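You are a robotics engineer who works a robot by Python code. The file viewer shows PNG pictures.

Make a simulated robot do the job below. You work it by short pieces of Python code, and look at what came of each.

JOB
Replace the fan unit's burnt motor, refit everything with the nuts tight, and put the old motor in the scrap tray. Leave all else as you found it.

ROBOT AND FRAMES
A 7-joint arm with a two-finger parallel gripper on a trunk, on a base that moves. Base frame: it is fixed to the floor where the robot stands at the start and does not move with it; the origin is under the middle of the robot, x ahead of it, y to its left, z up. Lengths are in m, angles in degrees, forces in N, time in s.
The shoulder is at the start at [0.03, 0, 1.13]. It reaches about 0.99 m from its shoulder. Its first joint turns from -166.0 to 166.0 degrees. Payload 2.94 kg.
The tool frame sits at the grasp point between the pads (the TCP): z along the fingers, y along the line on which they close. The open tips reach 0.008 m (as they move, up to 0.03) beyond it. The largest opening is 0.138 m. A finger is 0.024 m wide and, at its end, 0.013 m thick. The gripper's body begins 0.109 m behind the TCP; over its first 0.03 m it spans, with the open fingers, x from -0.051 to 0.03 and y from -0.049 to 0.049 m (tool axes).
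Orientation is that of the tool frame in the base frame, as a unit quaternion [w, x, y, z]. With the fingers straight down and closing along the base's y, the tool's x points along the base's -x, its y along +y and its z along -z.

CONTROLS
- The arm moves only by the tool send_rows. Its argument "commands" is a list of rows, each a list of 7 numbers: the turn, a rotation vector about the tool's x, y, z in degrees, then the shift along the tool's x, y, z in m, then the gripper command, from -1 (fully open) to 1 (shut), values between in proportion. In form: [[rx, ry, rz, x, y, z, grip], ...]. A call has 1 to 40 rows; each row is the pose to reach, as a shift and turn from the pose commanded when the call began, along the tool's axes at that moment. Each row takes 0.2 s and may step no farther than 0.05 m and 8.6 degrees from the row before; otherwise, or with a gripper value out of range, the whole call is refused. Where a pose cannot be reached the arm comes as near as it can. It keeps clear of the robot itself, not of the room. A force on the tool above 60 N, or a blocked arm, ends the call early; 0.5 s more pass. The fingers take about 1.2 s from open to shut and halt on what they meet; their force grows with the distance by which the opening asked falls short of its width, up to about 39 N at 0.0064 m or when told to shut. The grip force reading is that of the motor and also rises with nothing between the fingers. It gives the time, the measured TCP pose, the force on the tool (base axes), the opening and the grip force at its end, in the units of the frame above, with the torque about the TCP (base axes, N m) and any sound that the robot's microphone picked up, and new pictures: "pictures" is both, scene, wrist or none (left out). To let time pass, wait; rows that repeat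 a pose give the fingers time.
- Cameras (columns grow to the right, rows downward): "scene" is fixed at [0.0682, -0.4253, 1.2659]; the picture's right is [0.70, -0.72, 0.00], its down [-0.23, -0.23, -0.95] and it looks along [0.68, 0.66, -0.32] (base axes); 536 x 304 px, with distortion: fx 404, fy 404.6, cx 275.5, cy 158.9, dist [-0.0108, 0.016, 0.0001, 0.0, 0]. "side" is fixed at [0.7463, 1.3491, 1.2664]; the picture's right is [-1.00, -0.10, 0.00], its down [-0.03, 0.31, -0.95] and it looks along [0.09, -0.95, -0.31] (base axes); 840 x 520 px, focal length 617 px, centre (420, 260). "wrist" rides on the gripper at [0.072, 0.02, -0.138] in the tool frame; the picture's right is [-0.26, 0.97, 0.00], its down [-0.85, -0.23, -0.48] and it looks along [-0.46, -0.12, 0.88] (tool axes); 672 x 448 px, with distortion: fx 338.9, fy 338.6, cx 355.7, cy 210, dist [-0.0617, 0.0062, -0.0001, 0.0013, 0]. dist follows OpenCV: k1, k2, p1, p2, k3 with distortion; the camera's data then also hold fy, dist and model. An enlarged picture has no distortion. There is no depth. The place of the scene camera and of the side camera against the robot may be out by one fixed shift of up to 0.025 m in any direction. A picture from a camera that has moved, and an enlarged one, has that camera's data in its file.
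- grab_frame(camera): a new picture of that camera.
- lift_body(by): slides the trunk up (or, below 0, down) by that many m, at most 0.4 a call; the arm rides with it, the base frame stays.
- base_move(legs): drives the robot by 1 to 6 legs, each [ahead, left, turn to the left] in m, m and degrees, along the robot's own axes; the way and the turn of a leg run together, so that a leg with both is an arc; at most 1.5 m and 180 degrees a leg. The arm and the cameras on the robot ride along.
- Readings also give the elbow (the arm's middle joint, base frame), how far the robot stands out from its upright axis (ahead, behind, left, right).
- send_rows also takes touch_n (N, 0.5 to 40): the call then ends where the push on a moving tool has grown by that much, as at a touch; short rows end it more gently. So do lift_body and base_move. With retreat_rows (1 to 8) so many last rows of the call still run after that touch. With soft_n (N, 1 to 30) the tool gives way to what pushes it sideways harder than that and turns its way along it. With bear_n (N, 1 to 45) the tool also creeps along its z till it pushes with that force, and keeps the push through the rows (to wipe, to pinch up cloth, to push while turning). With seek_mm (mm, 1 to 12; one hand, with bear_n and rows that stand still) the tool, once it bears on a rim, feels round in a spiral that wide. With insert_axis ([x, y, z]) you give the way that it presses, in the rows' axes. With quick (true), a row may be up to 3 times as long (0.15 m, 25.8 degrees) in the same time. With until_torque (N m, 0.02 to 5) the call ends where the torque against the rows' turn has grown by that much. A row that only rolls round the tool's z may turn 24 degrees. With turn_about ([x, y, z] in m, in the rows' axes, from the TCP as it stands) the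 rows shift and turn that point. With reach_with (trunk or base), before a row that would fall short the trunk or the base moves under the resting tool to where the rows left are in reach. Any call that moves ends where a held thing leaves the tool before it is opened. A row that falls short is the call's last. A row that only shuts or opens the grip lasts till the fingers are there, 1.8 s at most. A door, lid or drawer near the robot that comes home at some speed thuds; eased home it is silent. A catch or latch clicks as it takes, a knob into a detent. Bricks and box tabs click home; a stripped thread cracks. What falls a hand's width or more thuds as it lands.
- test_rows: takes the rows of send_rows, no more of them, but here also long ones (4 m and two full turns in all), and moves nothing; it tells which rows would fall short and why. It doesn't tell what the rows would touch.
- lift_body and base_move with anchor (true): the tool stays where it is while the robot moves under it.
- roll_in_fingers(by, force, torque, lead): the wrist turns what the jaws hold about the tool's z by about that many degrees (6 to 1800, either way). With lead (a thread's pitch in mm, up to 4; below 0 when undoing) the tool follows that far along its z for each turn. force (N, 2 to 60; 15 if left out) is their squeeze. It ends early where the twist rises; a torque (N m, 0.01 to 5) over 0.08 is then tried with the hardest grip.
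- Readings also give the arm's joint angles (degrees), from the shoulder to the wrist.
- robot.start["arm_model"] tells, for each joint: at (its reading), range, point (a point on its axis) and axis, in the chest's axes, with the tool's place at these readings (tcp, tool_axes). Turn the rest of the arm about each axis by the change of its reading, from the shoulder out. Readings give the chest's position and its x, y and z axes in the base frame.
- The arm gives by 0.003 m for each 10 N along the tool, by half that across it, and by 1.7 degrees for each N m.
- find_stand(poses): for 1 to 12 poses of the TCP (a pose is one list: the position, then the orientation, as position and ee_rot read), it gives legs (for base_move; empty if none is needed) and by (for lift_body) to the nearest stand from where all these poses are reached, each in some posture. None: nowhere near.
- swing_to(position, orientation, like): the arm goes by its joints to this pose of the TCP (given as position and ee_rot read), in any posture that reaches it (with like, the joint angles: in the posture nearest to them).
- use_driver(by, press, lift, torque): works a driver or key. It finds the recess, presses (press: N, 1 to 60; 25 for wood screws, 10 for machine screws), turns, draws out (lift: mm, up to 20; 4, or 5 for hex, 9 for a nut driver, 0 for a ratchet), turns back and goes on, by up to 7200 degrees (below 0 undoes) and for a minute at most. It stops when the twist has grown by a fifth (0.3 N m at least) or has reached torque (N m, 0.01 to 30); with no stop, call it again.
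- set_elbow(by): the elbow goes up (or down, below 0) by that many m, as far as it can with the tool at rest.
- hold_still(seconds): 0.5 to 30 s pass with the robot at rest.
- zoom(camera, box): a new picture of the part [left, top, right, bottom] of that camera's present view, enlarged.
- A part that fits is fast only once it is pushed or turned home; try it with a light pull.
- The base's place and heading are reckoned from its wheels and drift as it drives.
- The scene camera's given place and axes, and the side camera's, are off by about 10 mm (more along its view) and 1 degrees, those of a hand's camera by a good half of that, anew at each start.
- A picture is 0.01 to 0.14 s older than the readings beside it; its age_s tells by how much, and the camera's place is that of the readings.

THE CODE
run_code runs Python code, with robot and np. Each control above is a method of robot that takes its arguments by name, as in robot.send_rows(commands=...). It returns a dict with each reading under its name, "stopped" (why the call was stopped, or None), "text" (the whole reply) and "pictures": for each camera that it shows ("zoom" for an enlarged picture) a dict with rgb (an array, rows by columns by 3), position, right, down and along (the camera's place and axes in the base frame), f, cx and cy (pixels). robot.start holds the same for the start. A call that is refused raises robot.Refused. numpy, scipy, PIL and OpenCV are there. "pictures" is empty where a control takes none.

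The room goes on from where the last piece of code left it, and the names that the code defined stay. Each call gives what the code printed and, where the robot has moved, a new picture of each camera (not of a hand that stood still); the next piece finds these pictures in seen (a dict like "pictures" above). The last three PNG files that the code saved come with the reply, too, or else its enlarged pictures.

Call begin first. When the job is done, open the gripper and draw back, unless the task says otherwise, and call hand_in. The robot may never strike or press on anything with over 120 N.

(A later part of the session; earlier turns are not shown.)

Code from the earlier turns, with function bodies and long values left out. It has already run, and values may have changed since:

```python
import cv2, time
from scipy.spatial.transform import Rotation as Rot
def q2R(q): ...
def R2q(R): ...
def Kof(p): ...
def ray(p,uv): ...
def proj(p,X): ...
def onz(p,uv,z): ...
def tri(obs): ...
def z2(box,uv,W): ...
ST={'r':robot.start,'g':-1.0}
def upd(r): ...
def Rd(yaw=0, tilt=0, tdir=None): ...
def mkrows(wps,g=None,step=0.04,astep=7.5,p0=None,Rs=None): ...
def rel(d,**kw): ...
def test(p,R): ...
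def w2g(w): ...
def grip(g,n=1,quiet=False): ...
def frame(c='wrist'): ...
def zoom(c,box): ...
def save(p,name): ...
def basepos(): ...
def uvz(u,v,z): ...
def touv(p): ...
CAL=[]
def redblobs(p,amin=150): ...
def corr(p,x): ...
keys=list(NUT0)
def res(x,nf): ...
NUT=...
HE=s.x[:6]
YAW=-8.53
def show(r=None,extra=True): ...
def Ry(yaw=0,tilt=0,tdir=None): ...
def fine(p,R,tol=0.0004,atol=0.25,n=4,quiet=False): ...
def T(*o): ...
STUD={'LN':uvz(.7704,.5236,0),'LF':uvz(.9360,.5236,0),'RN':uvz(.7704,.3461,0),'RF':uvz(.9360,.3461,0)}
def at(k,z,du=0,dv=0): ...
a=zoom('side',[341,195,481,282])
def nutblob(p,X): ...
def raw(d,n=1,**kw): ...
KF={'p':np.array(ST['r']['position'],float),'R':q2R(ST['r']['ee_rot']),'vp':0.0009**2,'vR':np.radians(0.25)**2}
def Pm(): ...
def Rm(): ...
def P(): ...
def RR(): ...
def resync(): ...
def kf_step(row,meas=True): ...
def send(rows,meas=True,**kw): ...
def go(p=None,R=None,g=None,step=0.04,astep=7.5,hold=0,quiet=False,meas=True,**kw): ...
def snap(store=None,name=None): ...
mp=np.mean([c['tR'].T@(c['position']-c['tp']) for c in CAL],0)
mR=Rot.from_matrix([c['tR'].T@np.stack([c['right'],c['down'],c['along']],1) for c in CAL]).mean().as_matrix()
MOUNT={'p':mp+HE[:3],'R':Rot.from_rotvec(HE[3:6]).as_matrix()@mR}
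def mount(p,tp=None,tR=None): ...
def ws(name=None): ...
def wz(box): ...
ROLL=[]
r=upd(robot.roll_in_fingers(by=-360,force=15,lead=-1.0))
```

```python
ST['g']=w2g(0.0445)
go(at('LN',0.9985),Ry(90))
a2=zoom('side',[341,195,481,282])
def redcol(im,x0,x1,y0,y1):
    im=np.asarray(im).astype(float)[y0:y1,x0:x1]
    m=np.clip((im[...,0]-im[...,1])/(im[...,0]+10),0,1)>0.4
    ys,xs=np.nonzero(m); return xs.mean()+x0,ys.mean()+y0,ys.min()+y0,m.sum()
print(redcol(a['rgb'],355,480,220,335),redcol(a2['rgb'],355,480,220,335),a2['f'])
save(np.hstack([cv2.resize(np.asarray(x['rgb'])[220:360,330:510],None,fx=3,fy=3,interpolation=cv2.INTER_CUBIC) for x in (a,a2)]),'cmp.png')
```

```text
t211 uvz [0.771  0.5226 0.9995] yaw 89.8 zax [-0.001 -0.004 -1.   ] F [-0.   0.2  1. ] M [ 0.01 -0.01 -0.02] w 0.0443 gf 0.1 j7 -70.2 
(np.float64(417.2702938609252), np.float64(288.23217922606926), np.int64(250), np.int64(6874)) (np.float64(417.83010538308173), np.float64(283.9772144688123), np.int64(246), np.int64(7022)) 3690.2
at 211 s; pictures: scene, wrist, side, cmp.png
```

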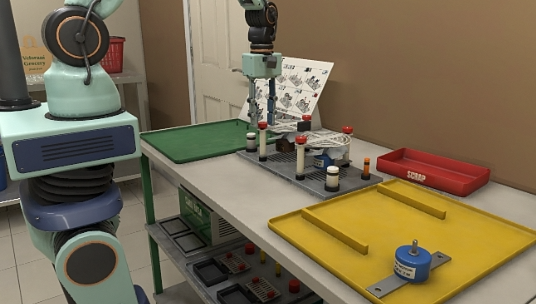

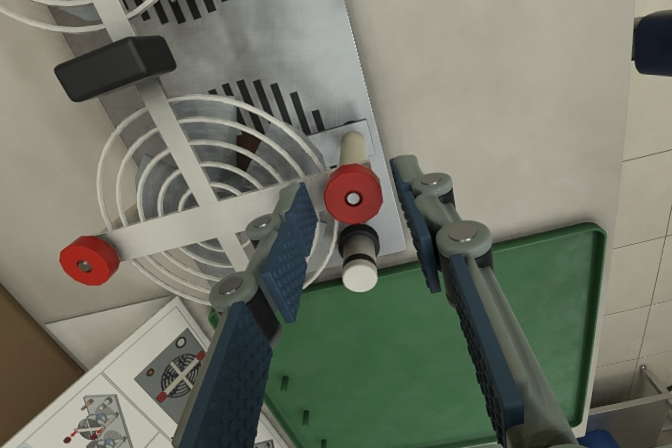

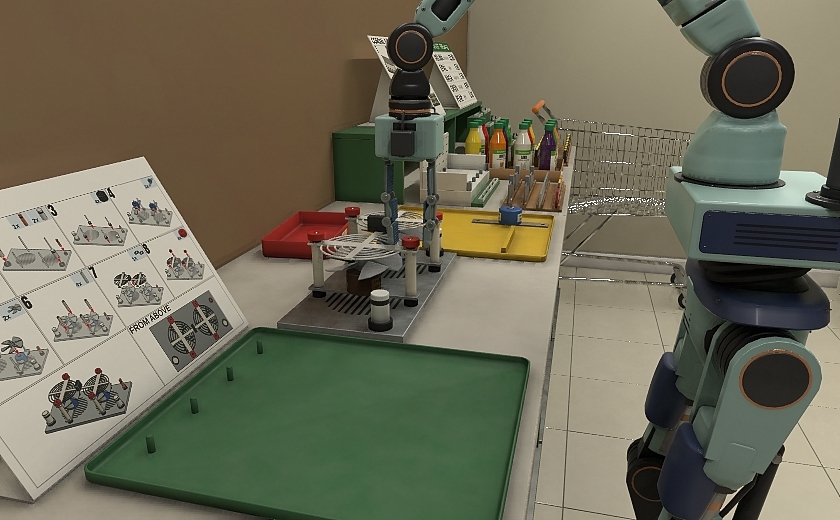

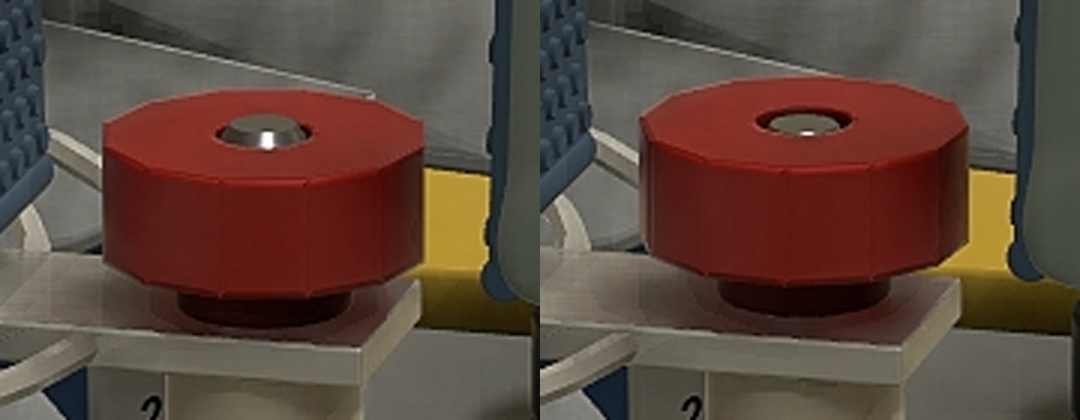

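```python
import datetime
def now(): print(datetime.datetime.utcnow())
now()
def roll(by,**kw):
    r=upd(robot.roll_in_fingers(by=by,**kw)); resync(); show(r); return r
go(at('LN',0.999),Ry(90),quiet=True)
r=roll(-1800,force=15,lead=-1.25); print(r['text'][-400:]); now()
```

```text
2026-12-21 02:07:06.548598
t280 uvz [0.7697 0.522  1.0032] yaw -149.3 zax [-0.013  0.012 -1.   ] F [-0.6  0.2  1. ] M [-0.    0.03  0.  ] w 0.0443 gf 0.0 j7 -167.2 
    mean force [ 0.02 -0.18  0.15]
    fingers rolled -1020.0
    strokes 7
force: 0.0
joint angles: [31.3, 46.0, 53.7, 106.0, -45.0, 53.1, -167.2]
elbow: [0.5915, 0.2474, 1.467]
trunk travel left (down, up): [-0.45, 0.004]
robot x, y, heading: [0.332, 0.4049, -8.4]
stands out: [0.597, 0.283, 0.283, 0.283]
chest position: [0.3335, 0.4045, 1.2295]
chest axes: [[0.9886, -0.1503, 0.0], [0.1503, 0.9886, 0.0], [0.0, 0.0, 1.0]]
stops so far: 1
fingers rolled: -1020.0
strokes: 7
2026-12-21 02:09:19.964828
at 281 s; pictures: scene, wrist, side
```

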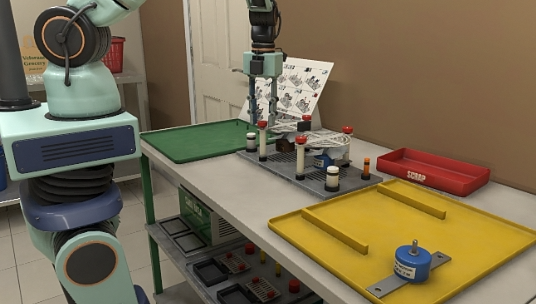

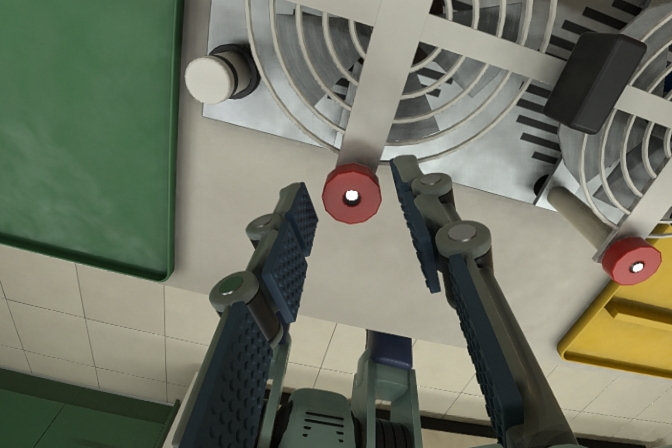

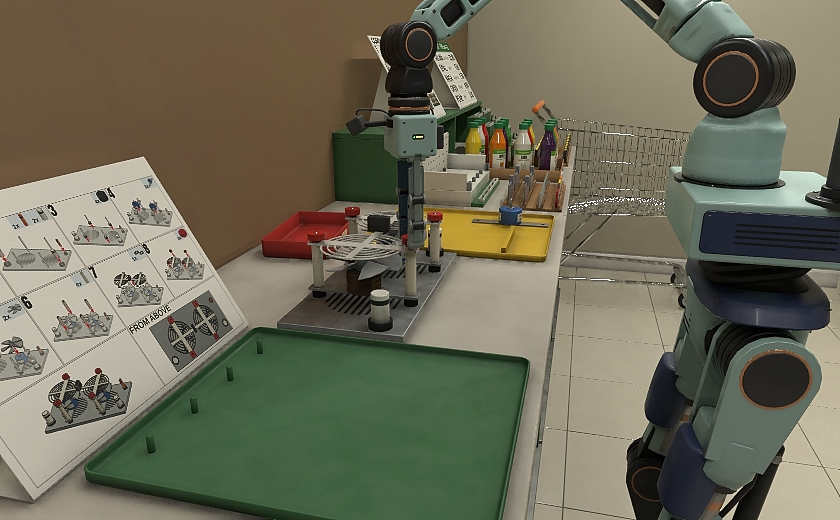

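```python
def yawnow():
    R=RR(); return (np.degrees(np.arctan2(-R[1,0],-R[0,0]))-YAW+180)%360-180
def turn_to(p,yw,**kw):
    # roll the wrist toward yaw yw the way that joint 7 allows
    j7=ST['r']['joint angles'][6]; y0=yawnow()
    cands=[yw+k*360 for k in (-1,0,1)]
    t=min(cands,key=lambda t:abs(j7-(t-y0)))
    n=int(np.ceil(abs(t-y0)/120)) or 1
    for i in range(1,n+1):
        r=go(p,Ry(y0+(t-y0)*i/n),quiet=True,**kw)
    return r
def nutoff(k,zn):
    p=ws(); X=at(k,zn); X2=onz(p,nutblob(p,X),zn); return touv(X2-P())[:2]
def centre(k,zn,z,yw,n=2):
    for i in range(n):
        d=nutoff(k,zn)
        if np.linalg.norm(d)<0.0005: break
        q=P()+uvz(d[0],d[1],0); q[2]=z; go(q,Ry(yw),quiet=True)
    print('centred, last off',(d*1000).round(2),'at',touv(P()))
turns={'LN':(370+1020)/360}
dz=turns['LN']*0.00125
turn_to(at('LN',0.9975+dz),-70); show(); print(ST['r']['joint angles'])
centre('LN',0.974+dz,0.9975+dz,-70)
r=roll(-1800,force=15,lead=-1.25); print(r['joint angles']); now()
```

```text
t289 uvz [0.7714 0.5231 1.0013] yaw -70.2 zax [ 0.004  0.002 -1.   ] F [ 0.4 -0.4  0.7] M [ 0.01  0.   -0.02] w 0.0443 gf 0.0 j7 70.0 
[-19.7, 33.0, -13.5, 106.7, 11.1, 41.5, 70.0]
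centred, last off [0.22 0.27] at [0.7707 0.5226 1.0023]
t300 uvz [0.7697 0.5224 1.0084] yaw -149.6 zax [ 0.    -0.006 -1.   ] F [ 0.3 -0.1 -0.5] M [ 0.   -0.01  0.01] w 0.0276 gf 38.5 j7 -166.9 | STOP: it has come off its thread and is still held
    fingers rolled -280.0
    strokes 2
[29.6, 43.7, 52.0, 106.6, -43.9, 52.3, -166.9]
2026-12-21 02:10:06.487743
at 300 s; pictures: scene, wrist, side
```

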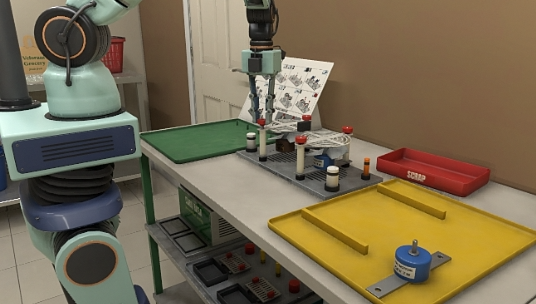

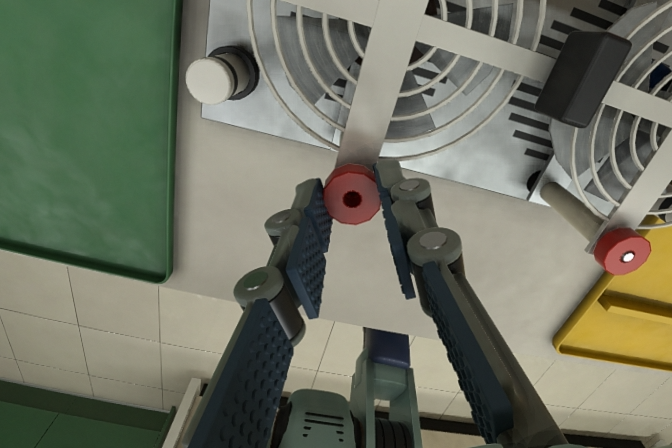

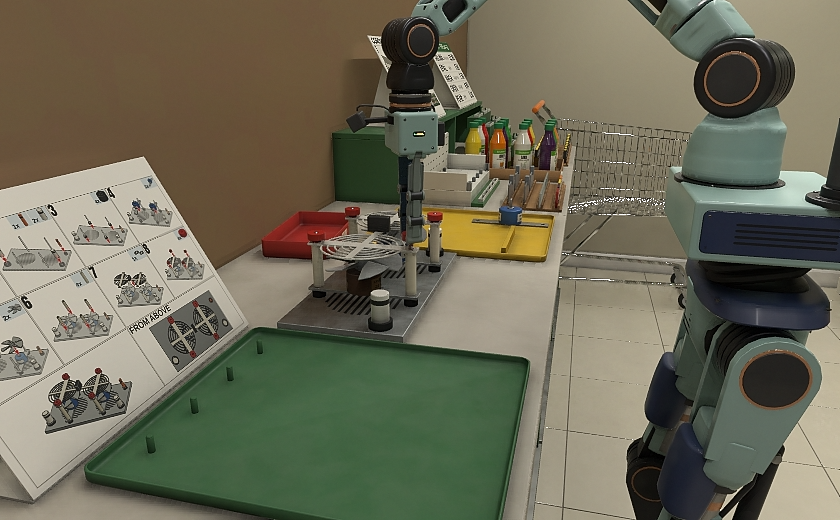

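```python
ST['g']=1.0
r=rel([0,0,0.02],step=0.004,touch_n=6)
rel([0,0,0.025],quiet=True)
turn_to(at('LN',1.055),0); show()
held=wz([290,130,410,230]); save(held,'held.png')
PARK={'LN':uvz(0.63,0.74,0),'LF':uvz(0.70,0.74,0),'RN':uvz(0.63,0.83,0),'RF':uvz(0.70,0.83,0)}
def zz(z): return np.array([0,0,z])
go(PARK['LN']+zz(1.03),Ry(0),quiet=True)
go(PARK['LN']+zz(0.90),Ry(0))
r=go(PARK['LN']+zz(0.88),Ry(0),step=0.0015,touch_n=2.5)
a=zoom('side',[400,195,470,265])
```

```text
t302 uvz [0.771  0.5236 1.028 ] yaw -149.6 zax [ 0.    -0.006 -1.   ] F [-0.6  0.2  0.3] M [0.03 0.01 0.  ] w 0.0276 gf 38.6 j7 -167.1 
t309 uvz [0.7714 0.5227 1.0551] yaw 0.0 zax [ 0.  0. -1.] F [-0.2  0.4 -0.3] M [0.01 0.04 0.02] w 0.0276 gf 38.4 j7 15.1 
t312 uvz [0.6296 0.7402 0.899 ] yaw 0.0 zax [ 0.002  0.002 -1.   ] F [-0.5 -0.3  0.8] M [-0.03 -0.03  0.  ] w 0.0276 gf 38.8 j7 54.6 
t315 uvz [0.6296 0.7402 0.8891] yaw 0.0 zax [ 0.002  0.002 -1.   ] F [-0.5  0.5  0.5] M [-0.02 -0.01 -0.03] w 0.0276 gf 38.2 j7 54.8 | STOP: stopped in row 10: the force on the tool changed by as much as was asked; the commanded pose now lies on the row's line, as far along as the tool got
at 315 s; pictures: scene, wrist, side, held.png
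```

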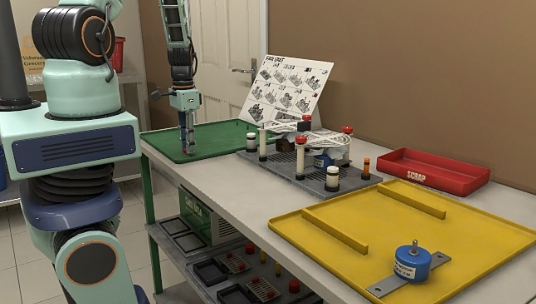

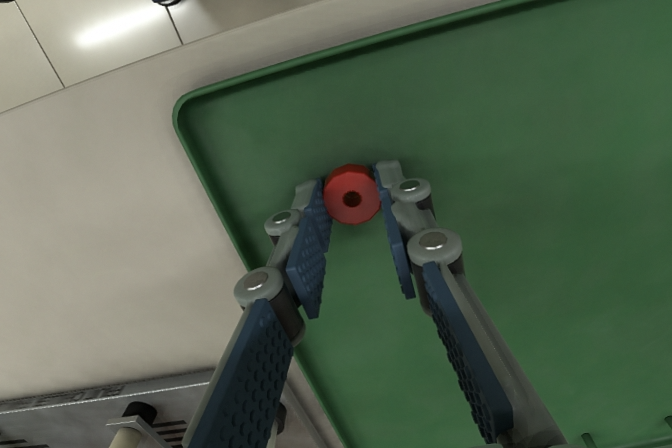

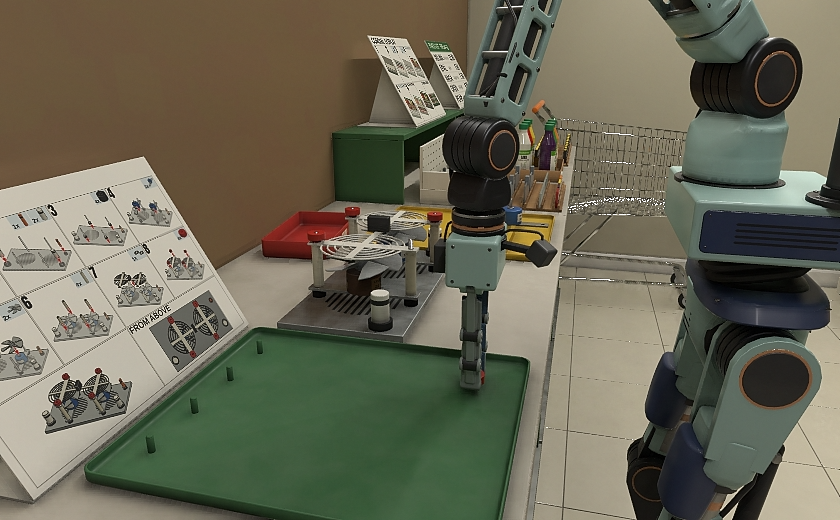

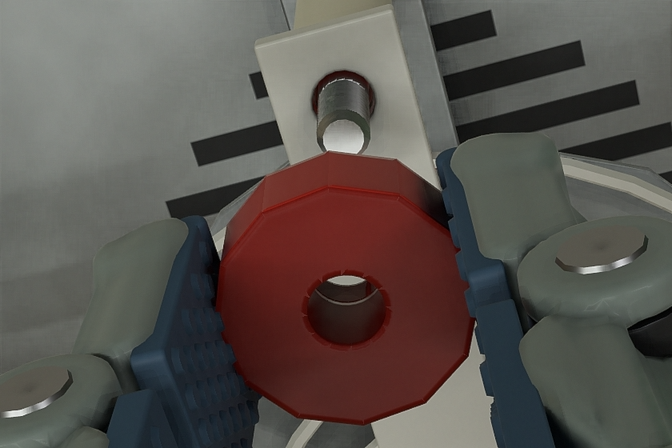

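```python
grip(w2g(0.046)); 
go(PARK['LN']+zz(0.93),Ry(0),step=0.015,quiet=True)
p=ws(); ZN=0.974-0.9975+0.889
X=onz(p,nutblob(p,PARK['LN']+zz(ZN)),ZN); print('parked',touv(X)); 
go(PARK['LN']+zz(1.04),Ry(0),quiet=True)
go(at('LN',1.04),Ry(0),quiet=True); c1=wz([300,110,400,200]); save(c1,'c1.png')
def line_up(k):
    go(at(k,1.04),Ry(0),quiet=True)
    go(at(k,1.015),Ry(0),quiet=True)
    centre(k,0.974,1.015,0)
    q=P(); q[2]=0.9975; r=go(q,Ry(0),step=0.004,touch_n=4)
    centre(k,0.974,0.9975,0); q=P(); q[2]=0; STUD[k]=q
line_up('RN')
```

```text
t315 uvz [0.6296 0.7402 0.889 ] yaw 0.0 zax [ 0.002  0.002 -1.   ] F [ 0.1 -0.7  0.8] M [ 0.05  0.01 -0.01] w 0.0458 gf 0.7 j7 54.8 
    mean force [-0.06 -0.22  0.23]
parked [0.6294 0.7398 0.8655]
centred, last off [-0.45  0.08] at [0.7704 0.3464 1.0152]
t324 uvz [0.7713 0.3455 0.998 ] yaw 0.0 zax [ 0.002  0.002 -1.   ] F [-0.2 -0.2  0.3] M [ 0.01 -0.01 -0.01] w 0.0457 gf 0.0 j7 -6.9 
centred, last off [-0.27  0.41] at [0.7698 0.3458 0.9979]
at 325 s; pictures: scene, wrist, side, c1.png
```

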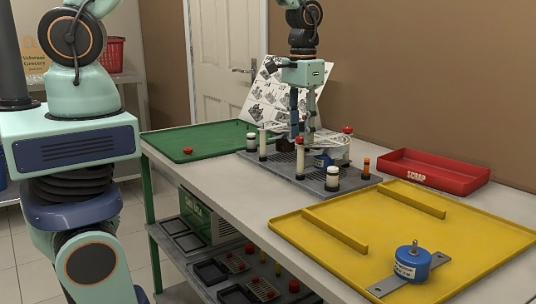

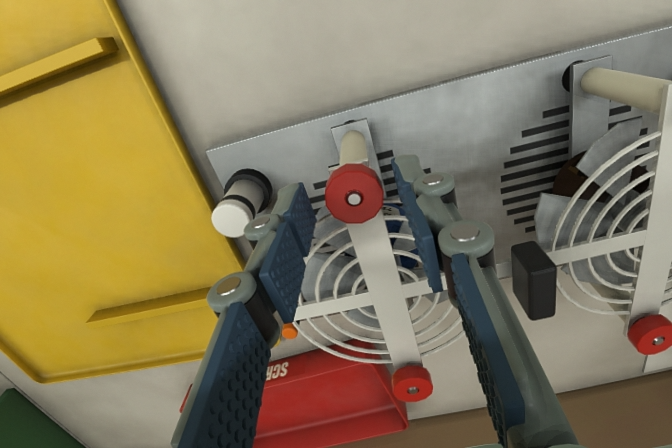

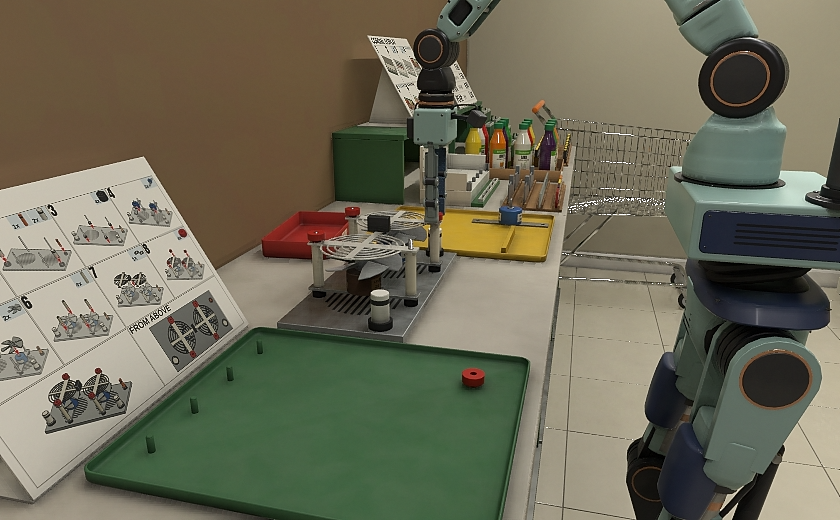

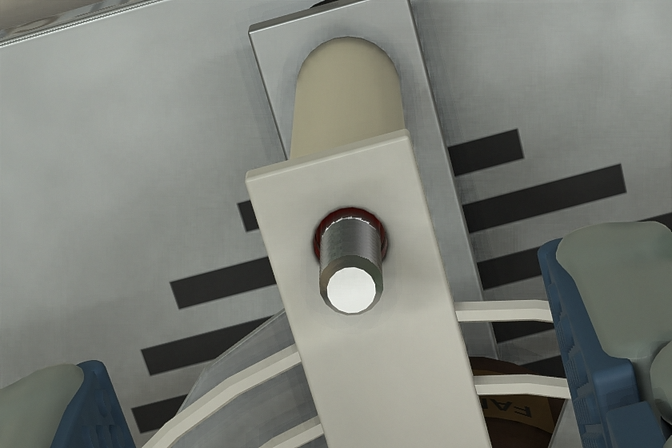

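```python
def loosen(k):
    grip(1.0); mz=[]
    for i in range(7):
        r=send([[0,0,-2.0,0,0,0,1.0]]*2,meas=False); mz.append(r['moment'][2])
    print('Mz',mz,r['ft_force']); turns[k]=14/360
def undo(k):
    for i in range(3):
        r=roll(-1800,force=15,lead=-1.25); turns[k]+=-r['fingers rolled']/360
        if r['stopped']: break
    print(turns,r['joint angles']); return r
loosen('RN'); r=undo('RN'); now()
```

```text
t326 uvz [0.77   0.3471 0.9989] yaw 0.0 zax [ 0.002  0.002 -1.   ] F [ 0.1  0.4 -1.3] M [ 0.03 -0.04 -0.02] w 0.0297 gf 38.5 j7 -7.0 
    mean force [ 0.05  0.49 -0.17]
Mz [-0.11, -0.13, -0.11, -0.12, -0.11, -0.05, -0.1] [-2.1, 2.6, 1.0]
t400 uvz [0.771  0.3471 1.0024] yaw 184.5 zax [-0.003 -0.006 -1.   ] F [ 0.9 -0.2 -0.5] M [-0.02  0.02  0.  ] w 0.0449 gf 0.2 j7 -166.2 
    mean force [-0.1   0.05 -0.13]
    fingers rolled -1070.0
    strokes 7
t440 uvz [0.7716 0.3457 1.0093] yaw 184.4 zax [ 0.004 -0.004 -1.   ] F [-0.   0.2 -0.2] M [0.01 0.04 0.02] w 0.0301 gf 38.7 j7 -165.8 | STOP: it has come off its thread and is still held
    fingers rolled -540.0
    strokes 4
{'LN': 3.861111111111111, 'RN': 4.511111111111111} [47.3, 41.6, 46.7, 105.7, -39.2, 49.8, -165.8]
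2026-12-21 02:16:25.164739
at 440 s; pictures: scene, wrist, side
```

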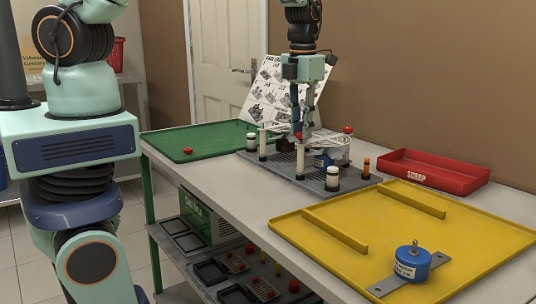

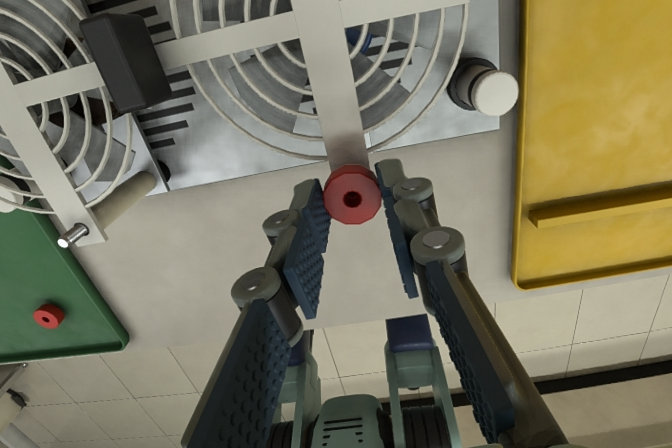

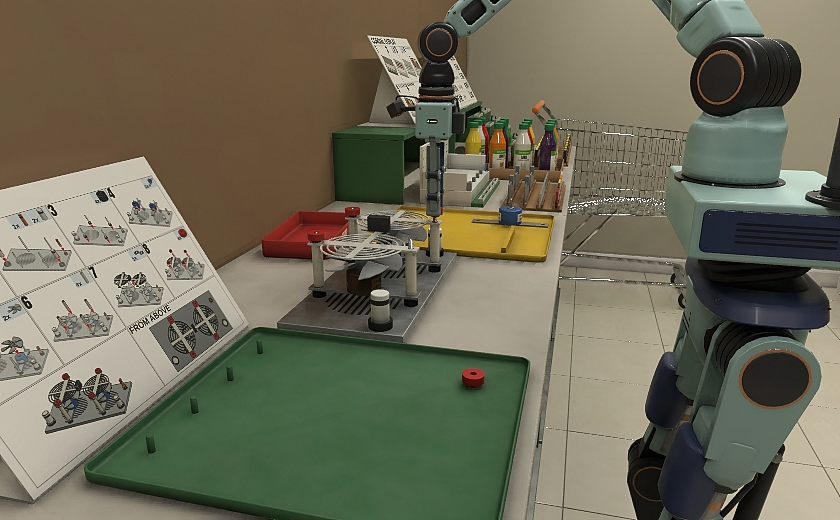

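```python
def park(k):
    ST['g']=1.0
    r=rel([0,0,0.02],step=0.004,touch_n=6)
    if r['stopped']: return
    q=P(); q[2]=1.05; go(q,None,quiet=True)
    turn_to(q,0)
    go(PARK[k]+zz(1.04),Ry(0),quiet=True)
    go(PARK[k]+zz(0.898),Ry(0),quiet=True)
    r=go(PARK[k]+zz(0.882),Ry(0),step=0.0015,touch_n=2.5)
    if not r['stopped']: print('no touch'); return
    grip(w2g(0.046),quiet=True)
    go(PARK[k]+zz(0.93),Ry(0),step=0.015,quiet=True)
    p=ws(); X=onz(p,nutblob(p,PARK[k]+zz(ZN)),ZN); print('parked',touv(X))
    go(PARK[k]+zz(1.04),Ry(0),quiet=True); return True
if park('RN'): line_up('LF')
print(ST['r']['joint angles'])
```

```text
t441 uvz [0.7712 0.3469 1.0293] yaw 184.4 zax [ 0.004 -0.002 -1.   ] F [-0.1 -0.3 -0.2] M [ 0.03  0.   -0.03] w 0.0301 gf 38.5 j7 -167.2 
t454 uvz [0.6292 0.829  0.8905] yaw 0.0 zax [ 0.002  0.    -1.   ] F [ 0.4  0.7 -0.4] M [0.01 0.   0.04] w 0.0301 gf 38.7 j7 63.6 | STOP: stopped in row 7: the force on the tool changed by as much as was asked; the commanded pose now lies on the row's line, as far along as the tool got
parked [0.6297 0.8295 0.8655]
centred, last off [-0.88 -0.68] at [0.9344 0.5213 1.015 ]
t464 uvz [0.9343 0.5218 0.9973] yaw 0.0 zax [-0.002  0.002 -1.   ] F [-0.5  0.  -0.8] M [ 0.02 -0.06  0.  ] w 0.0457 gf 0.1 j7 12.9 
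centred, last off [ 0.3  -0.24] at [0.9339 0.5218 0.9975]
[0.2, 55.9, 13.2, 63.3, -12.3, 62.1, 13.0]
at 465 s; pictures: scene, wrist, side
```

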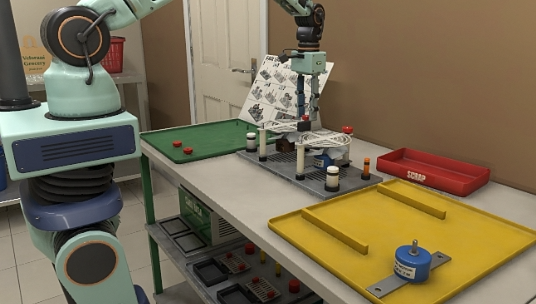

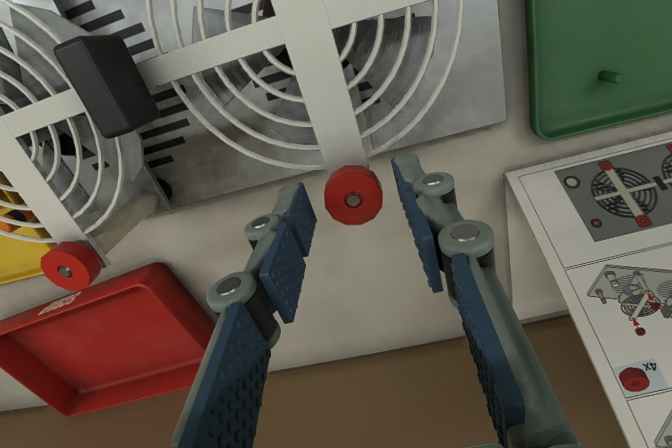

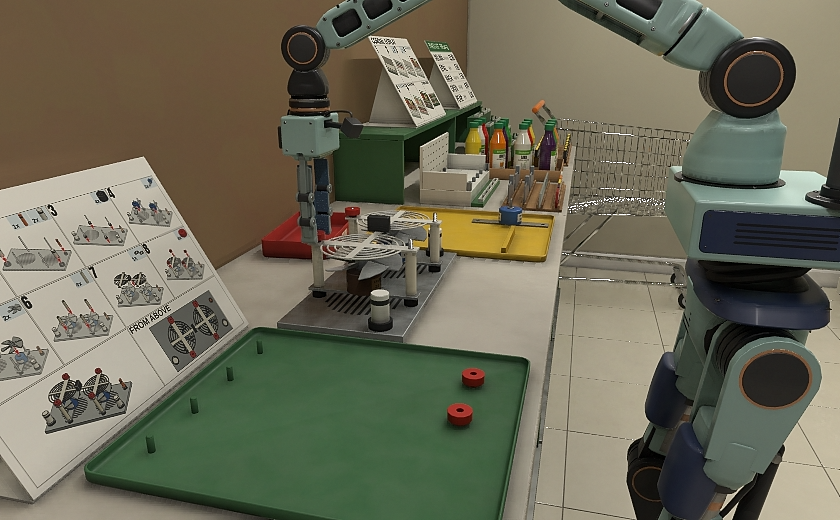

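```python
loosen('LF'); r=undo('LF'); now()
```

```text
t466 uvz [0.9338 0.5227 0.9981] yaw 0.0 zax [-0.     0.002 -1.   ] F [ 2.   2.1 -0.4] M [0.02 0.02 0.04] w 0.0298 gf 38.8 j7 13.0 
    mean force [ 0.57  1.04 -0.13]
Mz [-0.08, -0.08, -0.13, -0.09, -0.09, -0.09, -0.09] [0.2, 0.3, 0.5]
t540 uvz [0.9353 0.5226 1.0027] yaw 184.5 zax [ 0.001 -0.008 -1.   ] F [-0.6  0.   0.8] M [-0.01  0.01 -0.03] w 0.0445 gf 0.0 j7 -160.5 
    mean force [-0.1  -0.07 -0.21]
    fingers rolled -1070.0
    strokes 7
t579 uvz [0.9354 0.522  1.009 ] yaw 184.9 zax [ 0.01   0.003 -1.   ] F [-0.1  0.2  0.2] M [-0.   -0.04  0.01] w 0.0299 gf 38.5 j7 -161.4 | STOP: it has come off its thread and is still held
    fingers rolled -540.0
    strokes 4
{'LN': 3.861111111111111, 'RN': 4.511111111111111, 'LF': 4.511111111111111} [10.9, 58.8, 35.3, 63.8, -32.7, 66.0, -161.4]
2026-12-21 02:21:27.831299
at 579 s; pictures: scene, wrist, side
```

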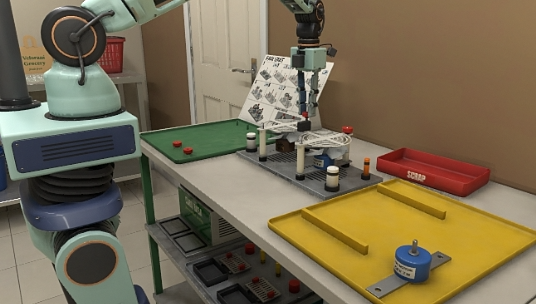

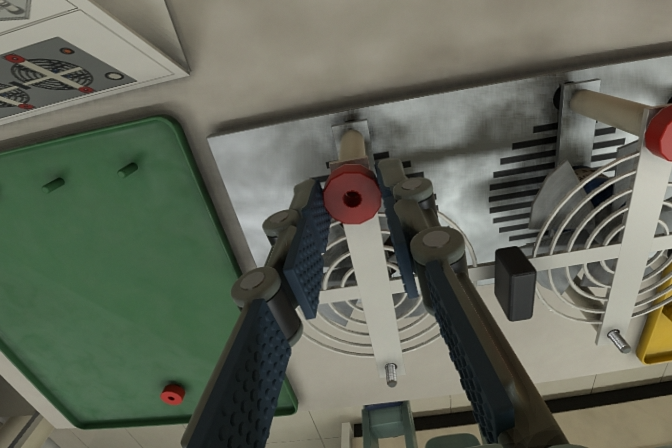

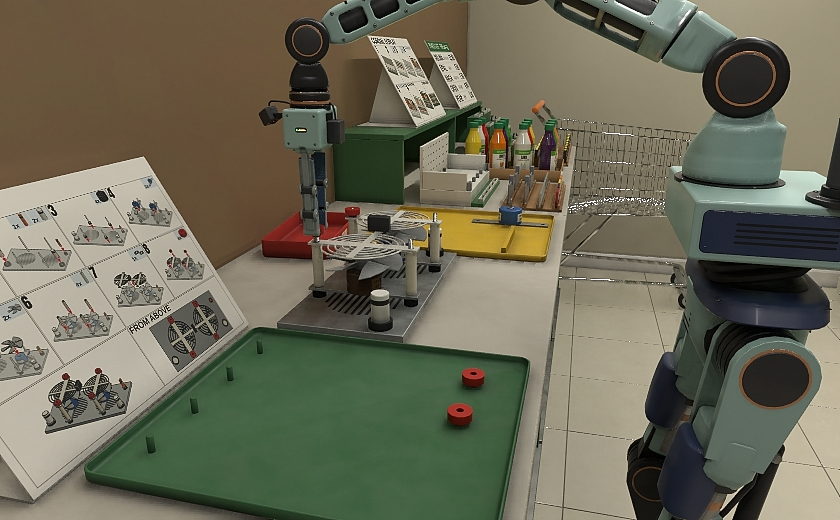

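```python
if park('LF'): line_up('RF')
print(ST['r']['joint angles'])
```

```text
t581 uvz [0.9354 0.5226 1.0291] yaw 184.9 zax [ 0.01   0.003 -1.   ] F [-0.6  1.  -0.2] M [-0.01  0.02  0.  ] w 0.0299 gf 39.2 j7 -161.8 
t593 uvz [0.6997 0.7406 0.8902] yaw 0.0 zax [-0.002  0.002 -1.   ] F [ 0.2  0.5 -0.3] M [ 0.02  0.01 -0.02] w 0.0299 gf 39.3 j7 36.9 | STOP: stopped in row 8: the force on the tool changed by as much as was asked; the commanded pose now lies on the row's line, as far along as the tool got
parked [0.7002 0.7403 0.8655]
centred, last off [0.22 0.65] at [0.9345 0.3462 1.015 ]
t603 uvz [0.9345 0.3456 0.9963] yaw 0.0 zax [-0.002 -0.    -1.   ] F [ 0.6 -0.3  0.4] M [-0.01 -0.02  0.01] w 0.0455 gf 0.1 j7 -10.1 
centred, last off [-0.44 -0.23] at [0.9345 0.3467 0.9975]
[8.2, 56.3, -1.6, 61.5, 1.5, 62.4, -10.0]
at 605 s; pictures: scene, wrist, side
```

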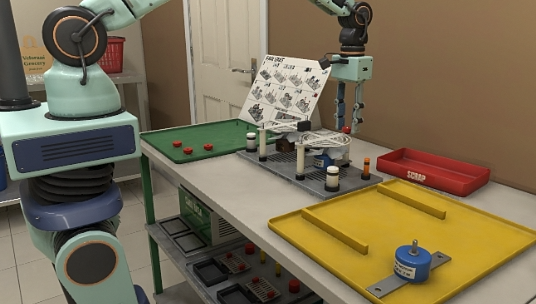

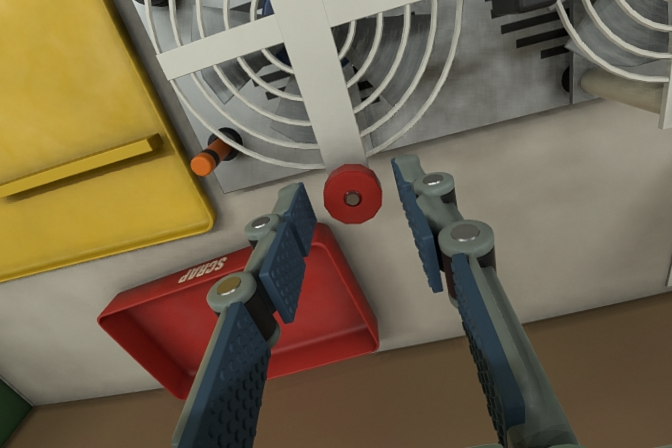

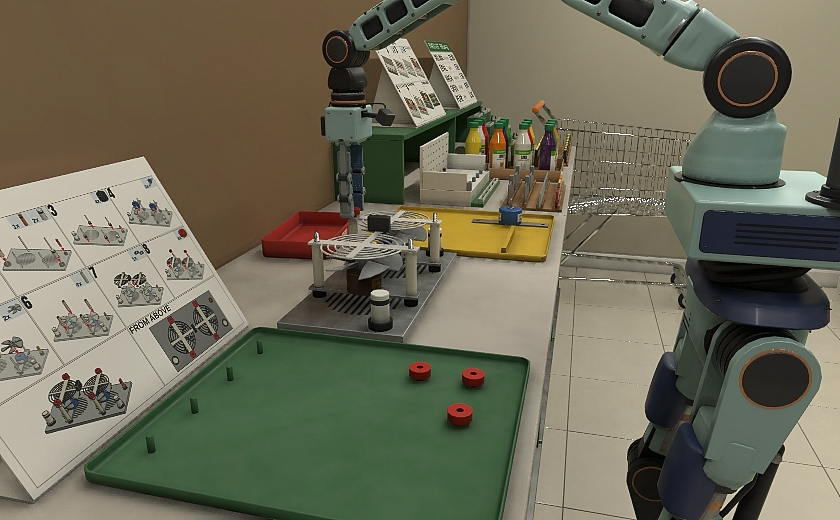

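```python
loosen('RF'); r=undo('RF')
if r['stopped'] and 'come off' in r['stopped'] and park('RF'):
    CEN=np.mean([STUD[k] for k in keys],0); print(touv(CEN))
    go(CEN+zz(1.05),Ry(0),g=w2g(0.04))
    h0=wz([280,100,430,230])
    h1=zoom('side',[309,185,449,272])
now()
```

```text
t605 uvz [0.9348 0.3469 0.9983] yaw 0.0 zax [ 0.    -0.004 -1.   ] F [-0.   0.9  1.2] M [-0.02 -0.02  0.  ] w 0.03 gf 38.7 j7 -9.9 
    mean force [-0.09  0.46  0.76]
Mz [-0.07, -0.09, -0.06, -0.12, -0.12, -0.1, -0.09] [-1.1, 0.1, 0.5]
t679 uvz [0.9337 0.3461 1.0018] yaw 164.2 zax [ 0.003  0.012 -1.   ] F [0.7 0.  0.2] M [ 0.03 -0.04  0.  ] w 0.0446 gf 0.0 j7 -159.3 
    mean force [-0.03  0.05 -0.11]
    fingers rolled -1050.0
    strokes 7
t719 uvz [0.9338 0.3458 1.0076] yaw 164.5 zax [-0.003  0.014 -1.   ] F [-0.   0.8  0.1] M [ 0.   -0.02  0.02] w 0.0301 gf 38.6 j7 -159.9 | STOP: it has come off its thread and is still held
    fingers rolled -540.0
    strokes 4
{'LN': 3.861111111111111, 'RN': 4.511111111111111, 'LF': 4.511111111111111, 'RF': 4.455555555555556} [24.7, 59.0, 31.4, 61.3, -28.1, 66.7, -159.9]
t721 uvz [0.9333 0.3459 1.0277] yaw 164.5 zax [-0.003  0.014 -1.   ] F [-0.   0.1 -0.4] M [-0.01  0.02 -0.01] w 0.0301 gf 38.9 j7 -160.2 
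t733 uvz [0.7009 0.8303 0.8895] yaw 0.0 zax [-0.     0.002 -1.   ] F [-0.7  0.3  0.6] M [-0.03 -0.   -0.01] w 0.0301 gf 38.8 j7 45.2 | STOP: stopped in row 8: the force on the tool changed by as much as was asked; the commanded pose now lies on the row's line, as far along as the tool got
parked [0.6998 0.8297 0.8655]
[0.8523 0.4344 0.    ]
t739 uvz [0.8515 0.4347 1.0497] yaw 0.2 zax [-0.     0.006 -1.   ] F [-0.1 -0.   0.1] M [-0.03 -0.    0.01] w 0.0396 gf 0.0 j7 -2.5 
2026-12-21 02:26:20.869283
at 739 s; pictures: scene, wrist, side, 512_zoom.png, 513_zoom.png
```

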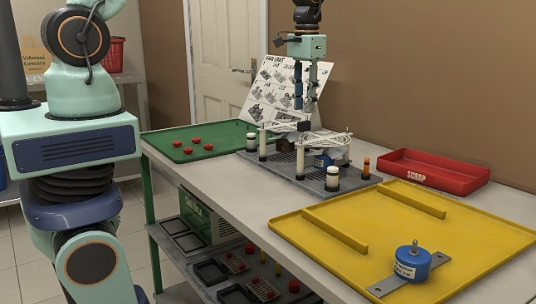

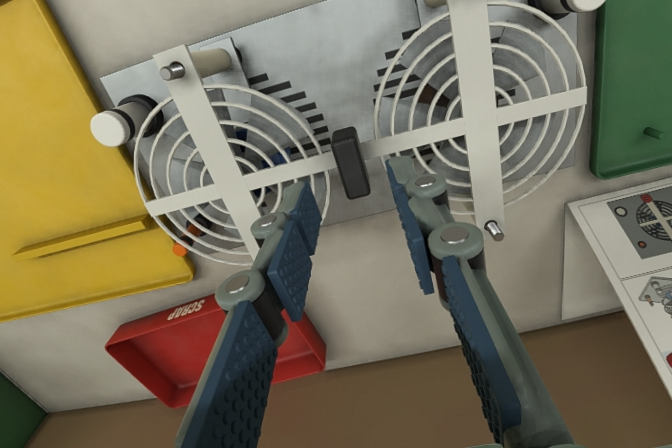

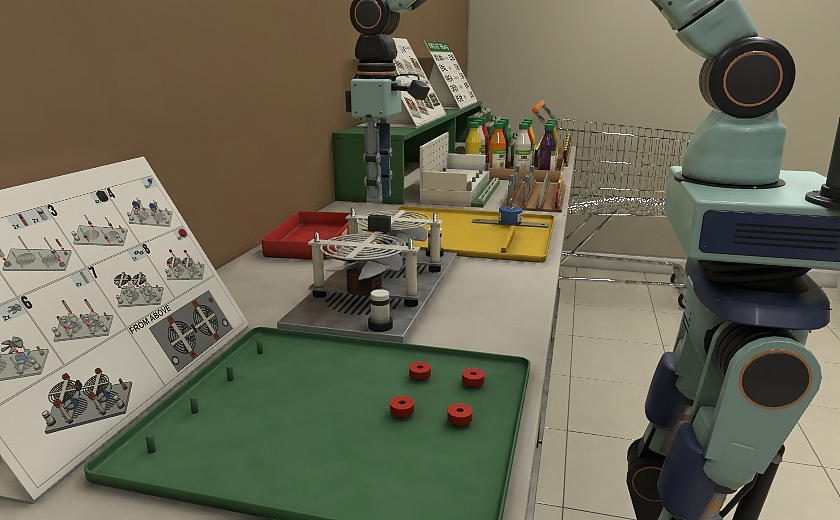

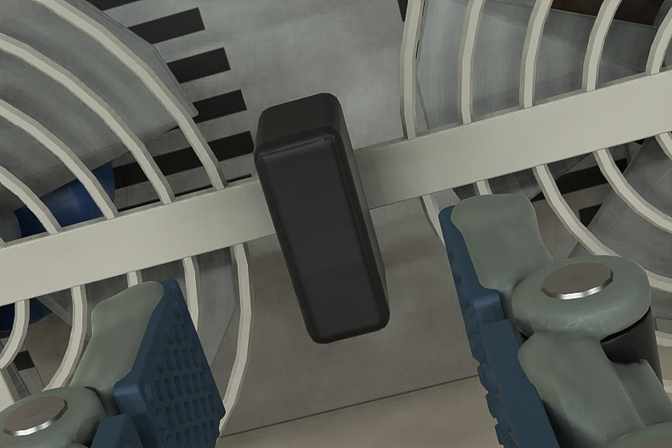

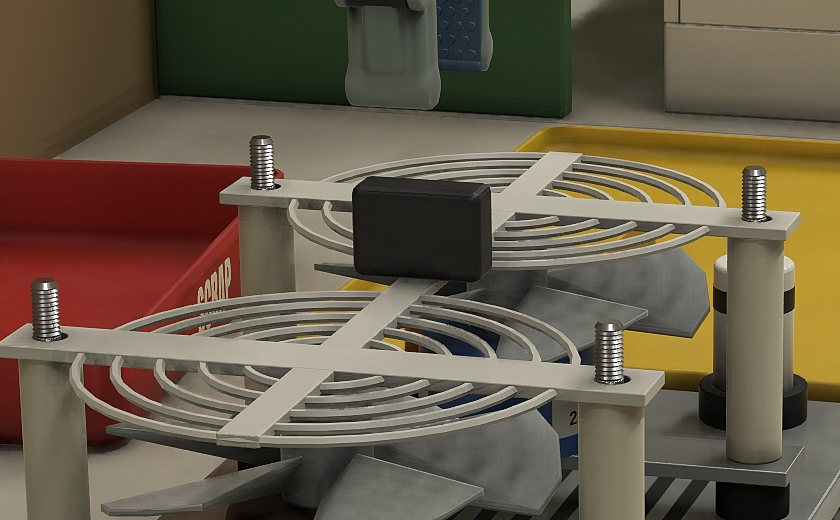

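```python
print(touv(onz(h0,(324,239),0.993)))
go(CEN+zz(1.02),Ry(0),g=w2g(0.032),quiet=True)
r=go(CEN+zz(0.999),Ry(0),step=0.004,touch_n=4)
gd0=ws('gd0.png')
grip(1.0); upd(robot.hold_still(seconds=1)); show()
GUARD_POSE=(P(),RR())
r=rel([0,0,0.008],step=0.002,touch_n=8); upd(robot.hold_still(seconds=1)); show()
r=rel([0,0,0.022],step=0.003,touch_n=6); upd(robot.hold_still(seconds=1)); show()
gd1=ws('gd1.png')
h2=zoom('side',[299,180,459,280])
```

```text
[0.8506 0.4341 0.993 ]
t742 uvz [0.8528 0.4334 0.9987] yaw 0.2 zax [ 0.    -0.002 -1.   ] F [ 0.1 -0.1 -0.7] M [ 0.01 -0.02 -0.01] w 0.0318 gf 0.1 j7 -2.1 
t743 uvz [0.8526 0.4336 0.9987] yaw 0.0 zax [ 0.    -0.002 -1.   ] F [1.1 0.2 0.1] M [-0.   -0.04 -0.03] w 0.016 gf 39.1 j7 -2.1 
    mean force [0.1  0.01 0.15]
t744 uvz [0.8526 0.4336 0.9987] yaw 0.0 zax [ 0.    -0.002 -1.   ] F [ 0.2  0.8 -0.3] M [ 0.02 -0.01 -0.07] w 0.016 gf 38.7 j7 -2.1 
    mean force [ 0.01  0.74 -0.1 ]
t745 uvz [0.8527 0.433  1.0064] yaw 0.0 zax [ 0.    -0.004 -1.   ] F [-0.4 -0.2 -2.3] M [-0.02 -0.03  0.03] w 0.016 gf 39.1 j7 -2.1 
t746 uvz [0.8527 0.4331 1.0061] yaw 0.0 zax [ 0.    -0.002 -1.   ] F [ 0.5  0.5 -2.6] M [0.03 0.02 0.01] w 0.016 gf 38.4 j7 -2.1 
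    mean force [-0.42  0.08 -1.9 ]
t748 uvz [0.8519 0.4337 1.0302] yaw 0.0 zax [ 0.    -0.002 -1.   ] F [-0.6  0.  -2.3] M [0.03 0.01 0.01] w 0.016 gf 38.8 j7 -2.1 
t749 uvz [0.8519 0.4341 1.0301] yaw 0.0 zax [ 0.    -0.002 -1.   ] F [-0.2  0.6 -1.8] M [ 0.01  0.02 -0.01] w 0.016 gf 39.2 j7 -2.0 
    mean force [-0.25  0.34 -1.9 ]
at 750 s; pictures: scene, wrist, side, gd0.png, gd1.png
```

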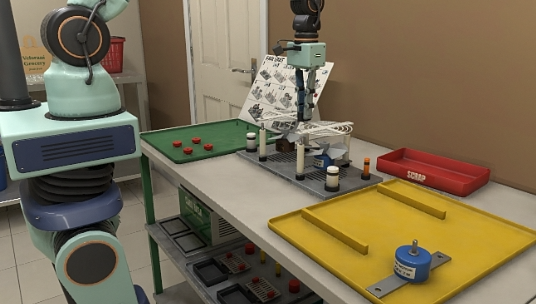

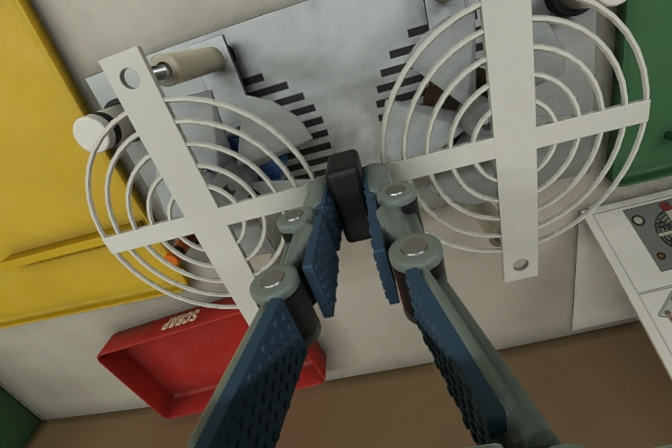

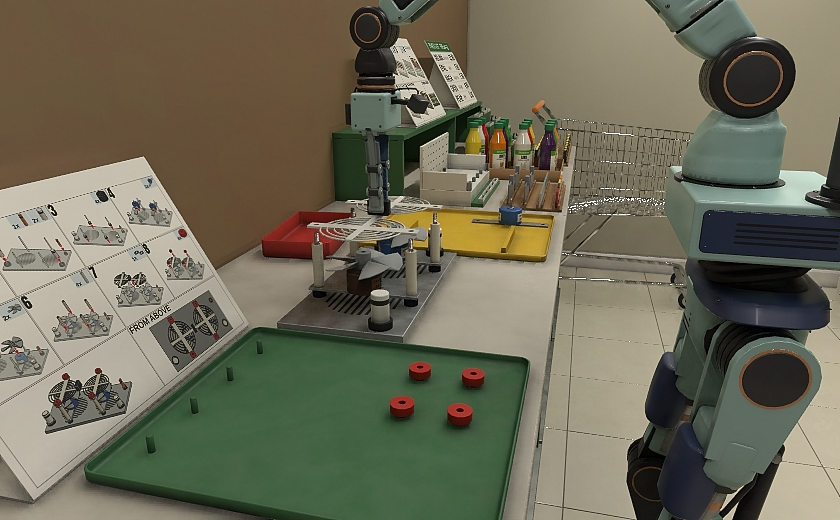

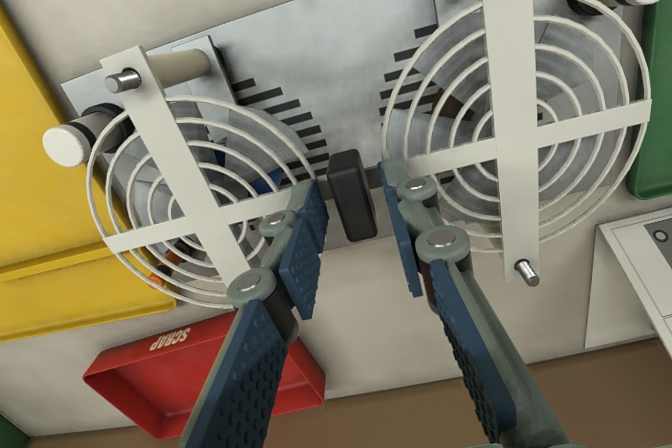

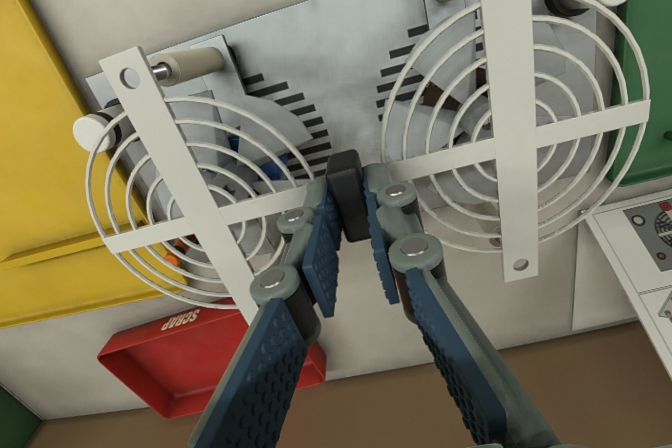

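```python
go(CEN+zz(1.06),Ry(0),step=0.02,quiet=True)
GP=uvz(0.772,0.10,0)
go(GP+zz(1.06),Ry(-90),step=0.025,astep=6)
go(GP+zz(0.93),Ry(-90),step=0.02,touch_n=5)
h3=zoom('side',[380,170,580,290]); h4=zoom('scene',[270,150,500,280])
```

```text
t754 uvz [0.7721 0.1007 1.0586] yaw -89.9 zax [ 0.001  0.002 -1.   ] F [ 0.9 -0.2 -2.3] M [-0.03  0.02 -0.02] w 0.016 gf 39.2 j7 42.1 
t760 uvz [0.7721 0.1    0.9297] yaw -89.8 zax [ 0.001  0.002 -1.   ] F [-0.1  0.4 -1.7] M [ 0.04 -0.01 -0.02] w 0.016 gf 39.0 j7 39.5
at 760 s; pictures: scene, wrist, side, 532_zoom.png, 533_zoom.png
```

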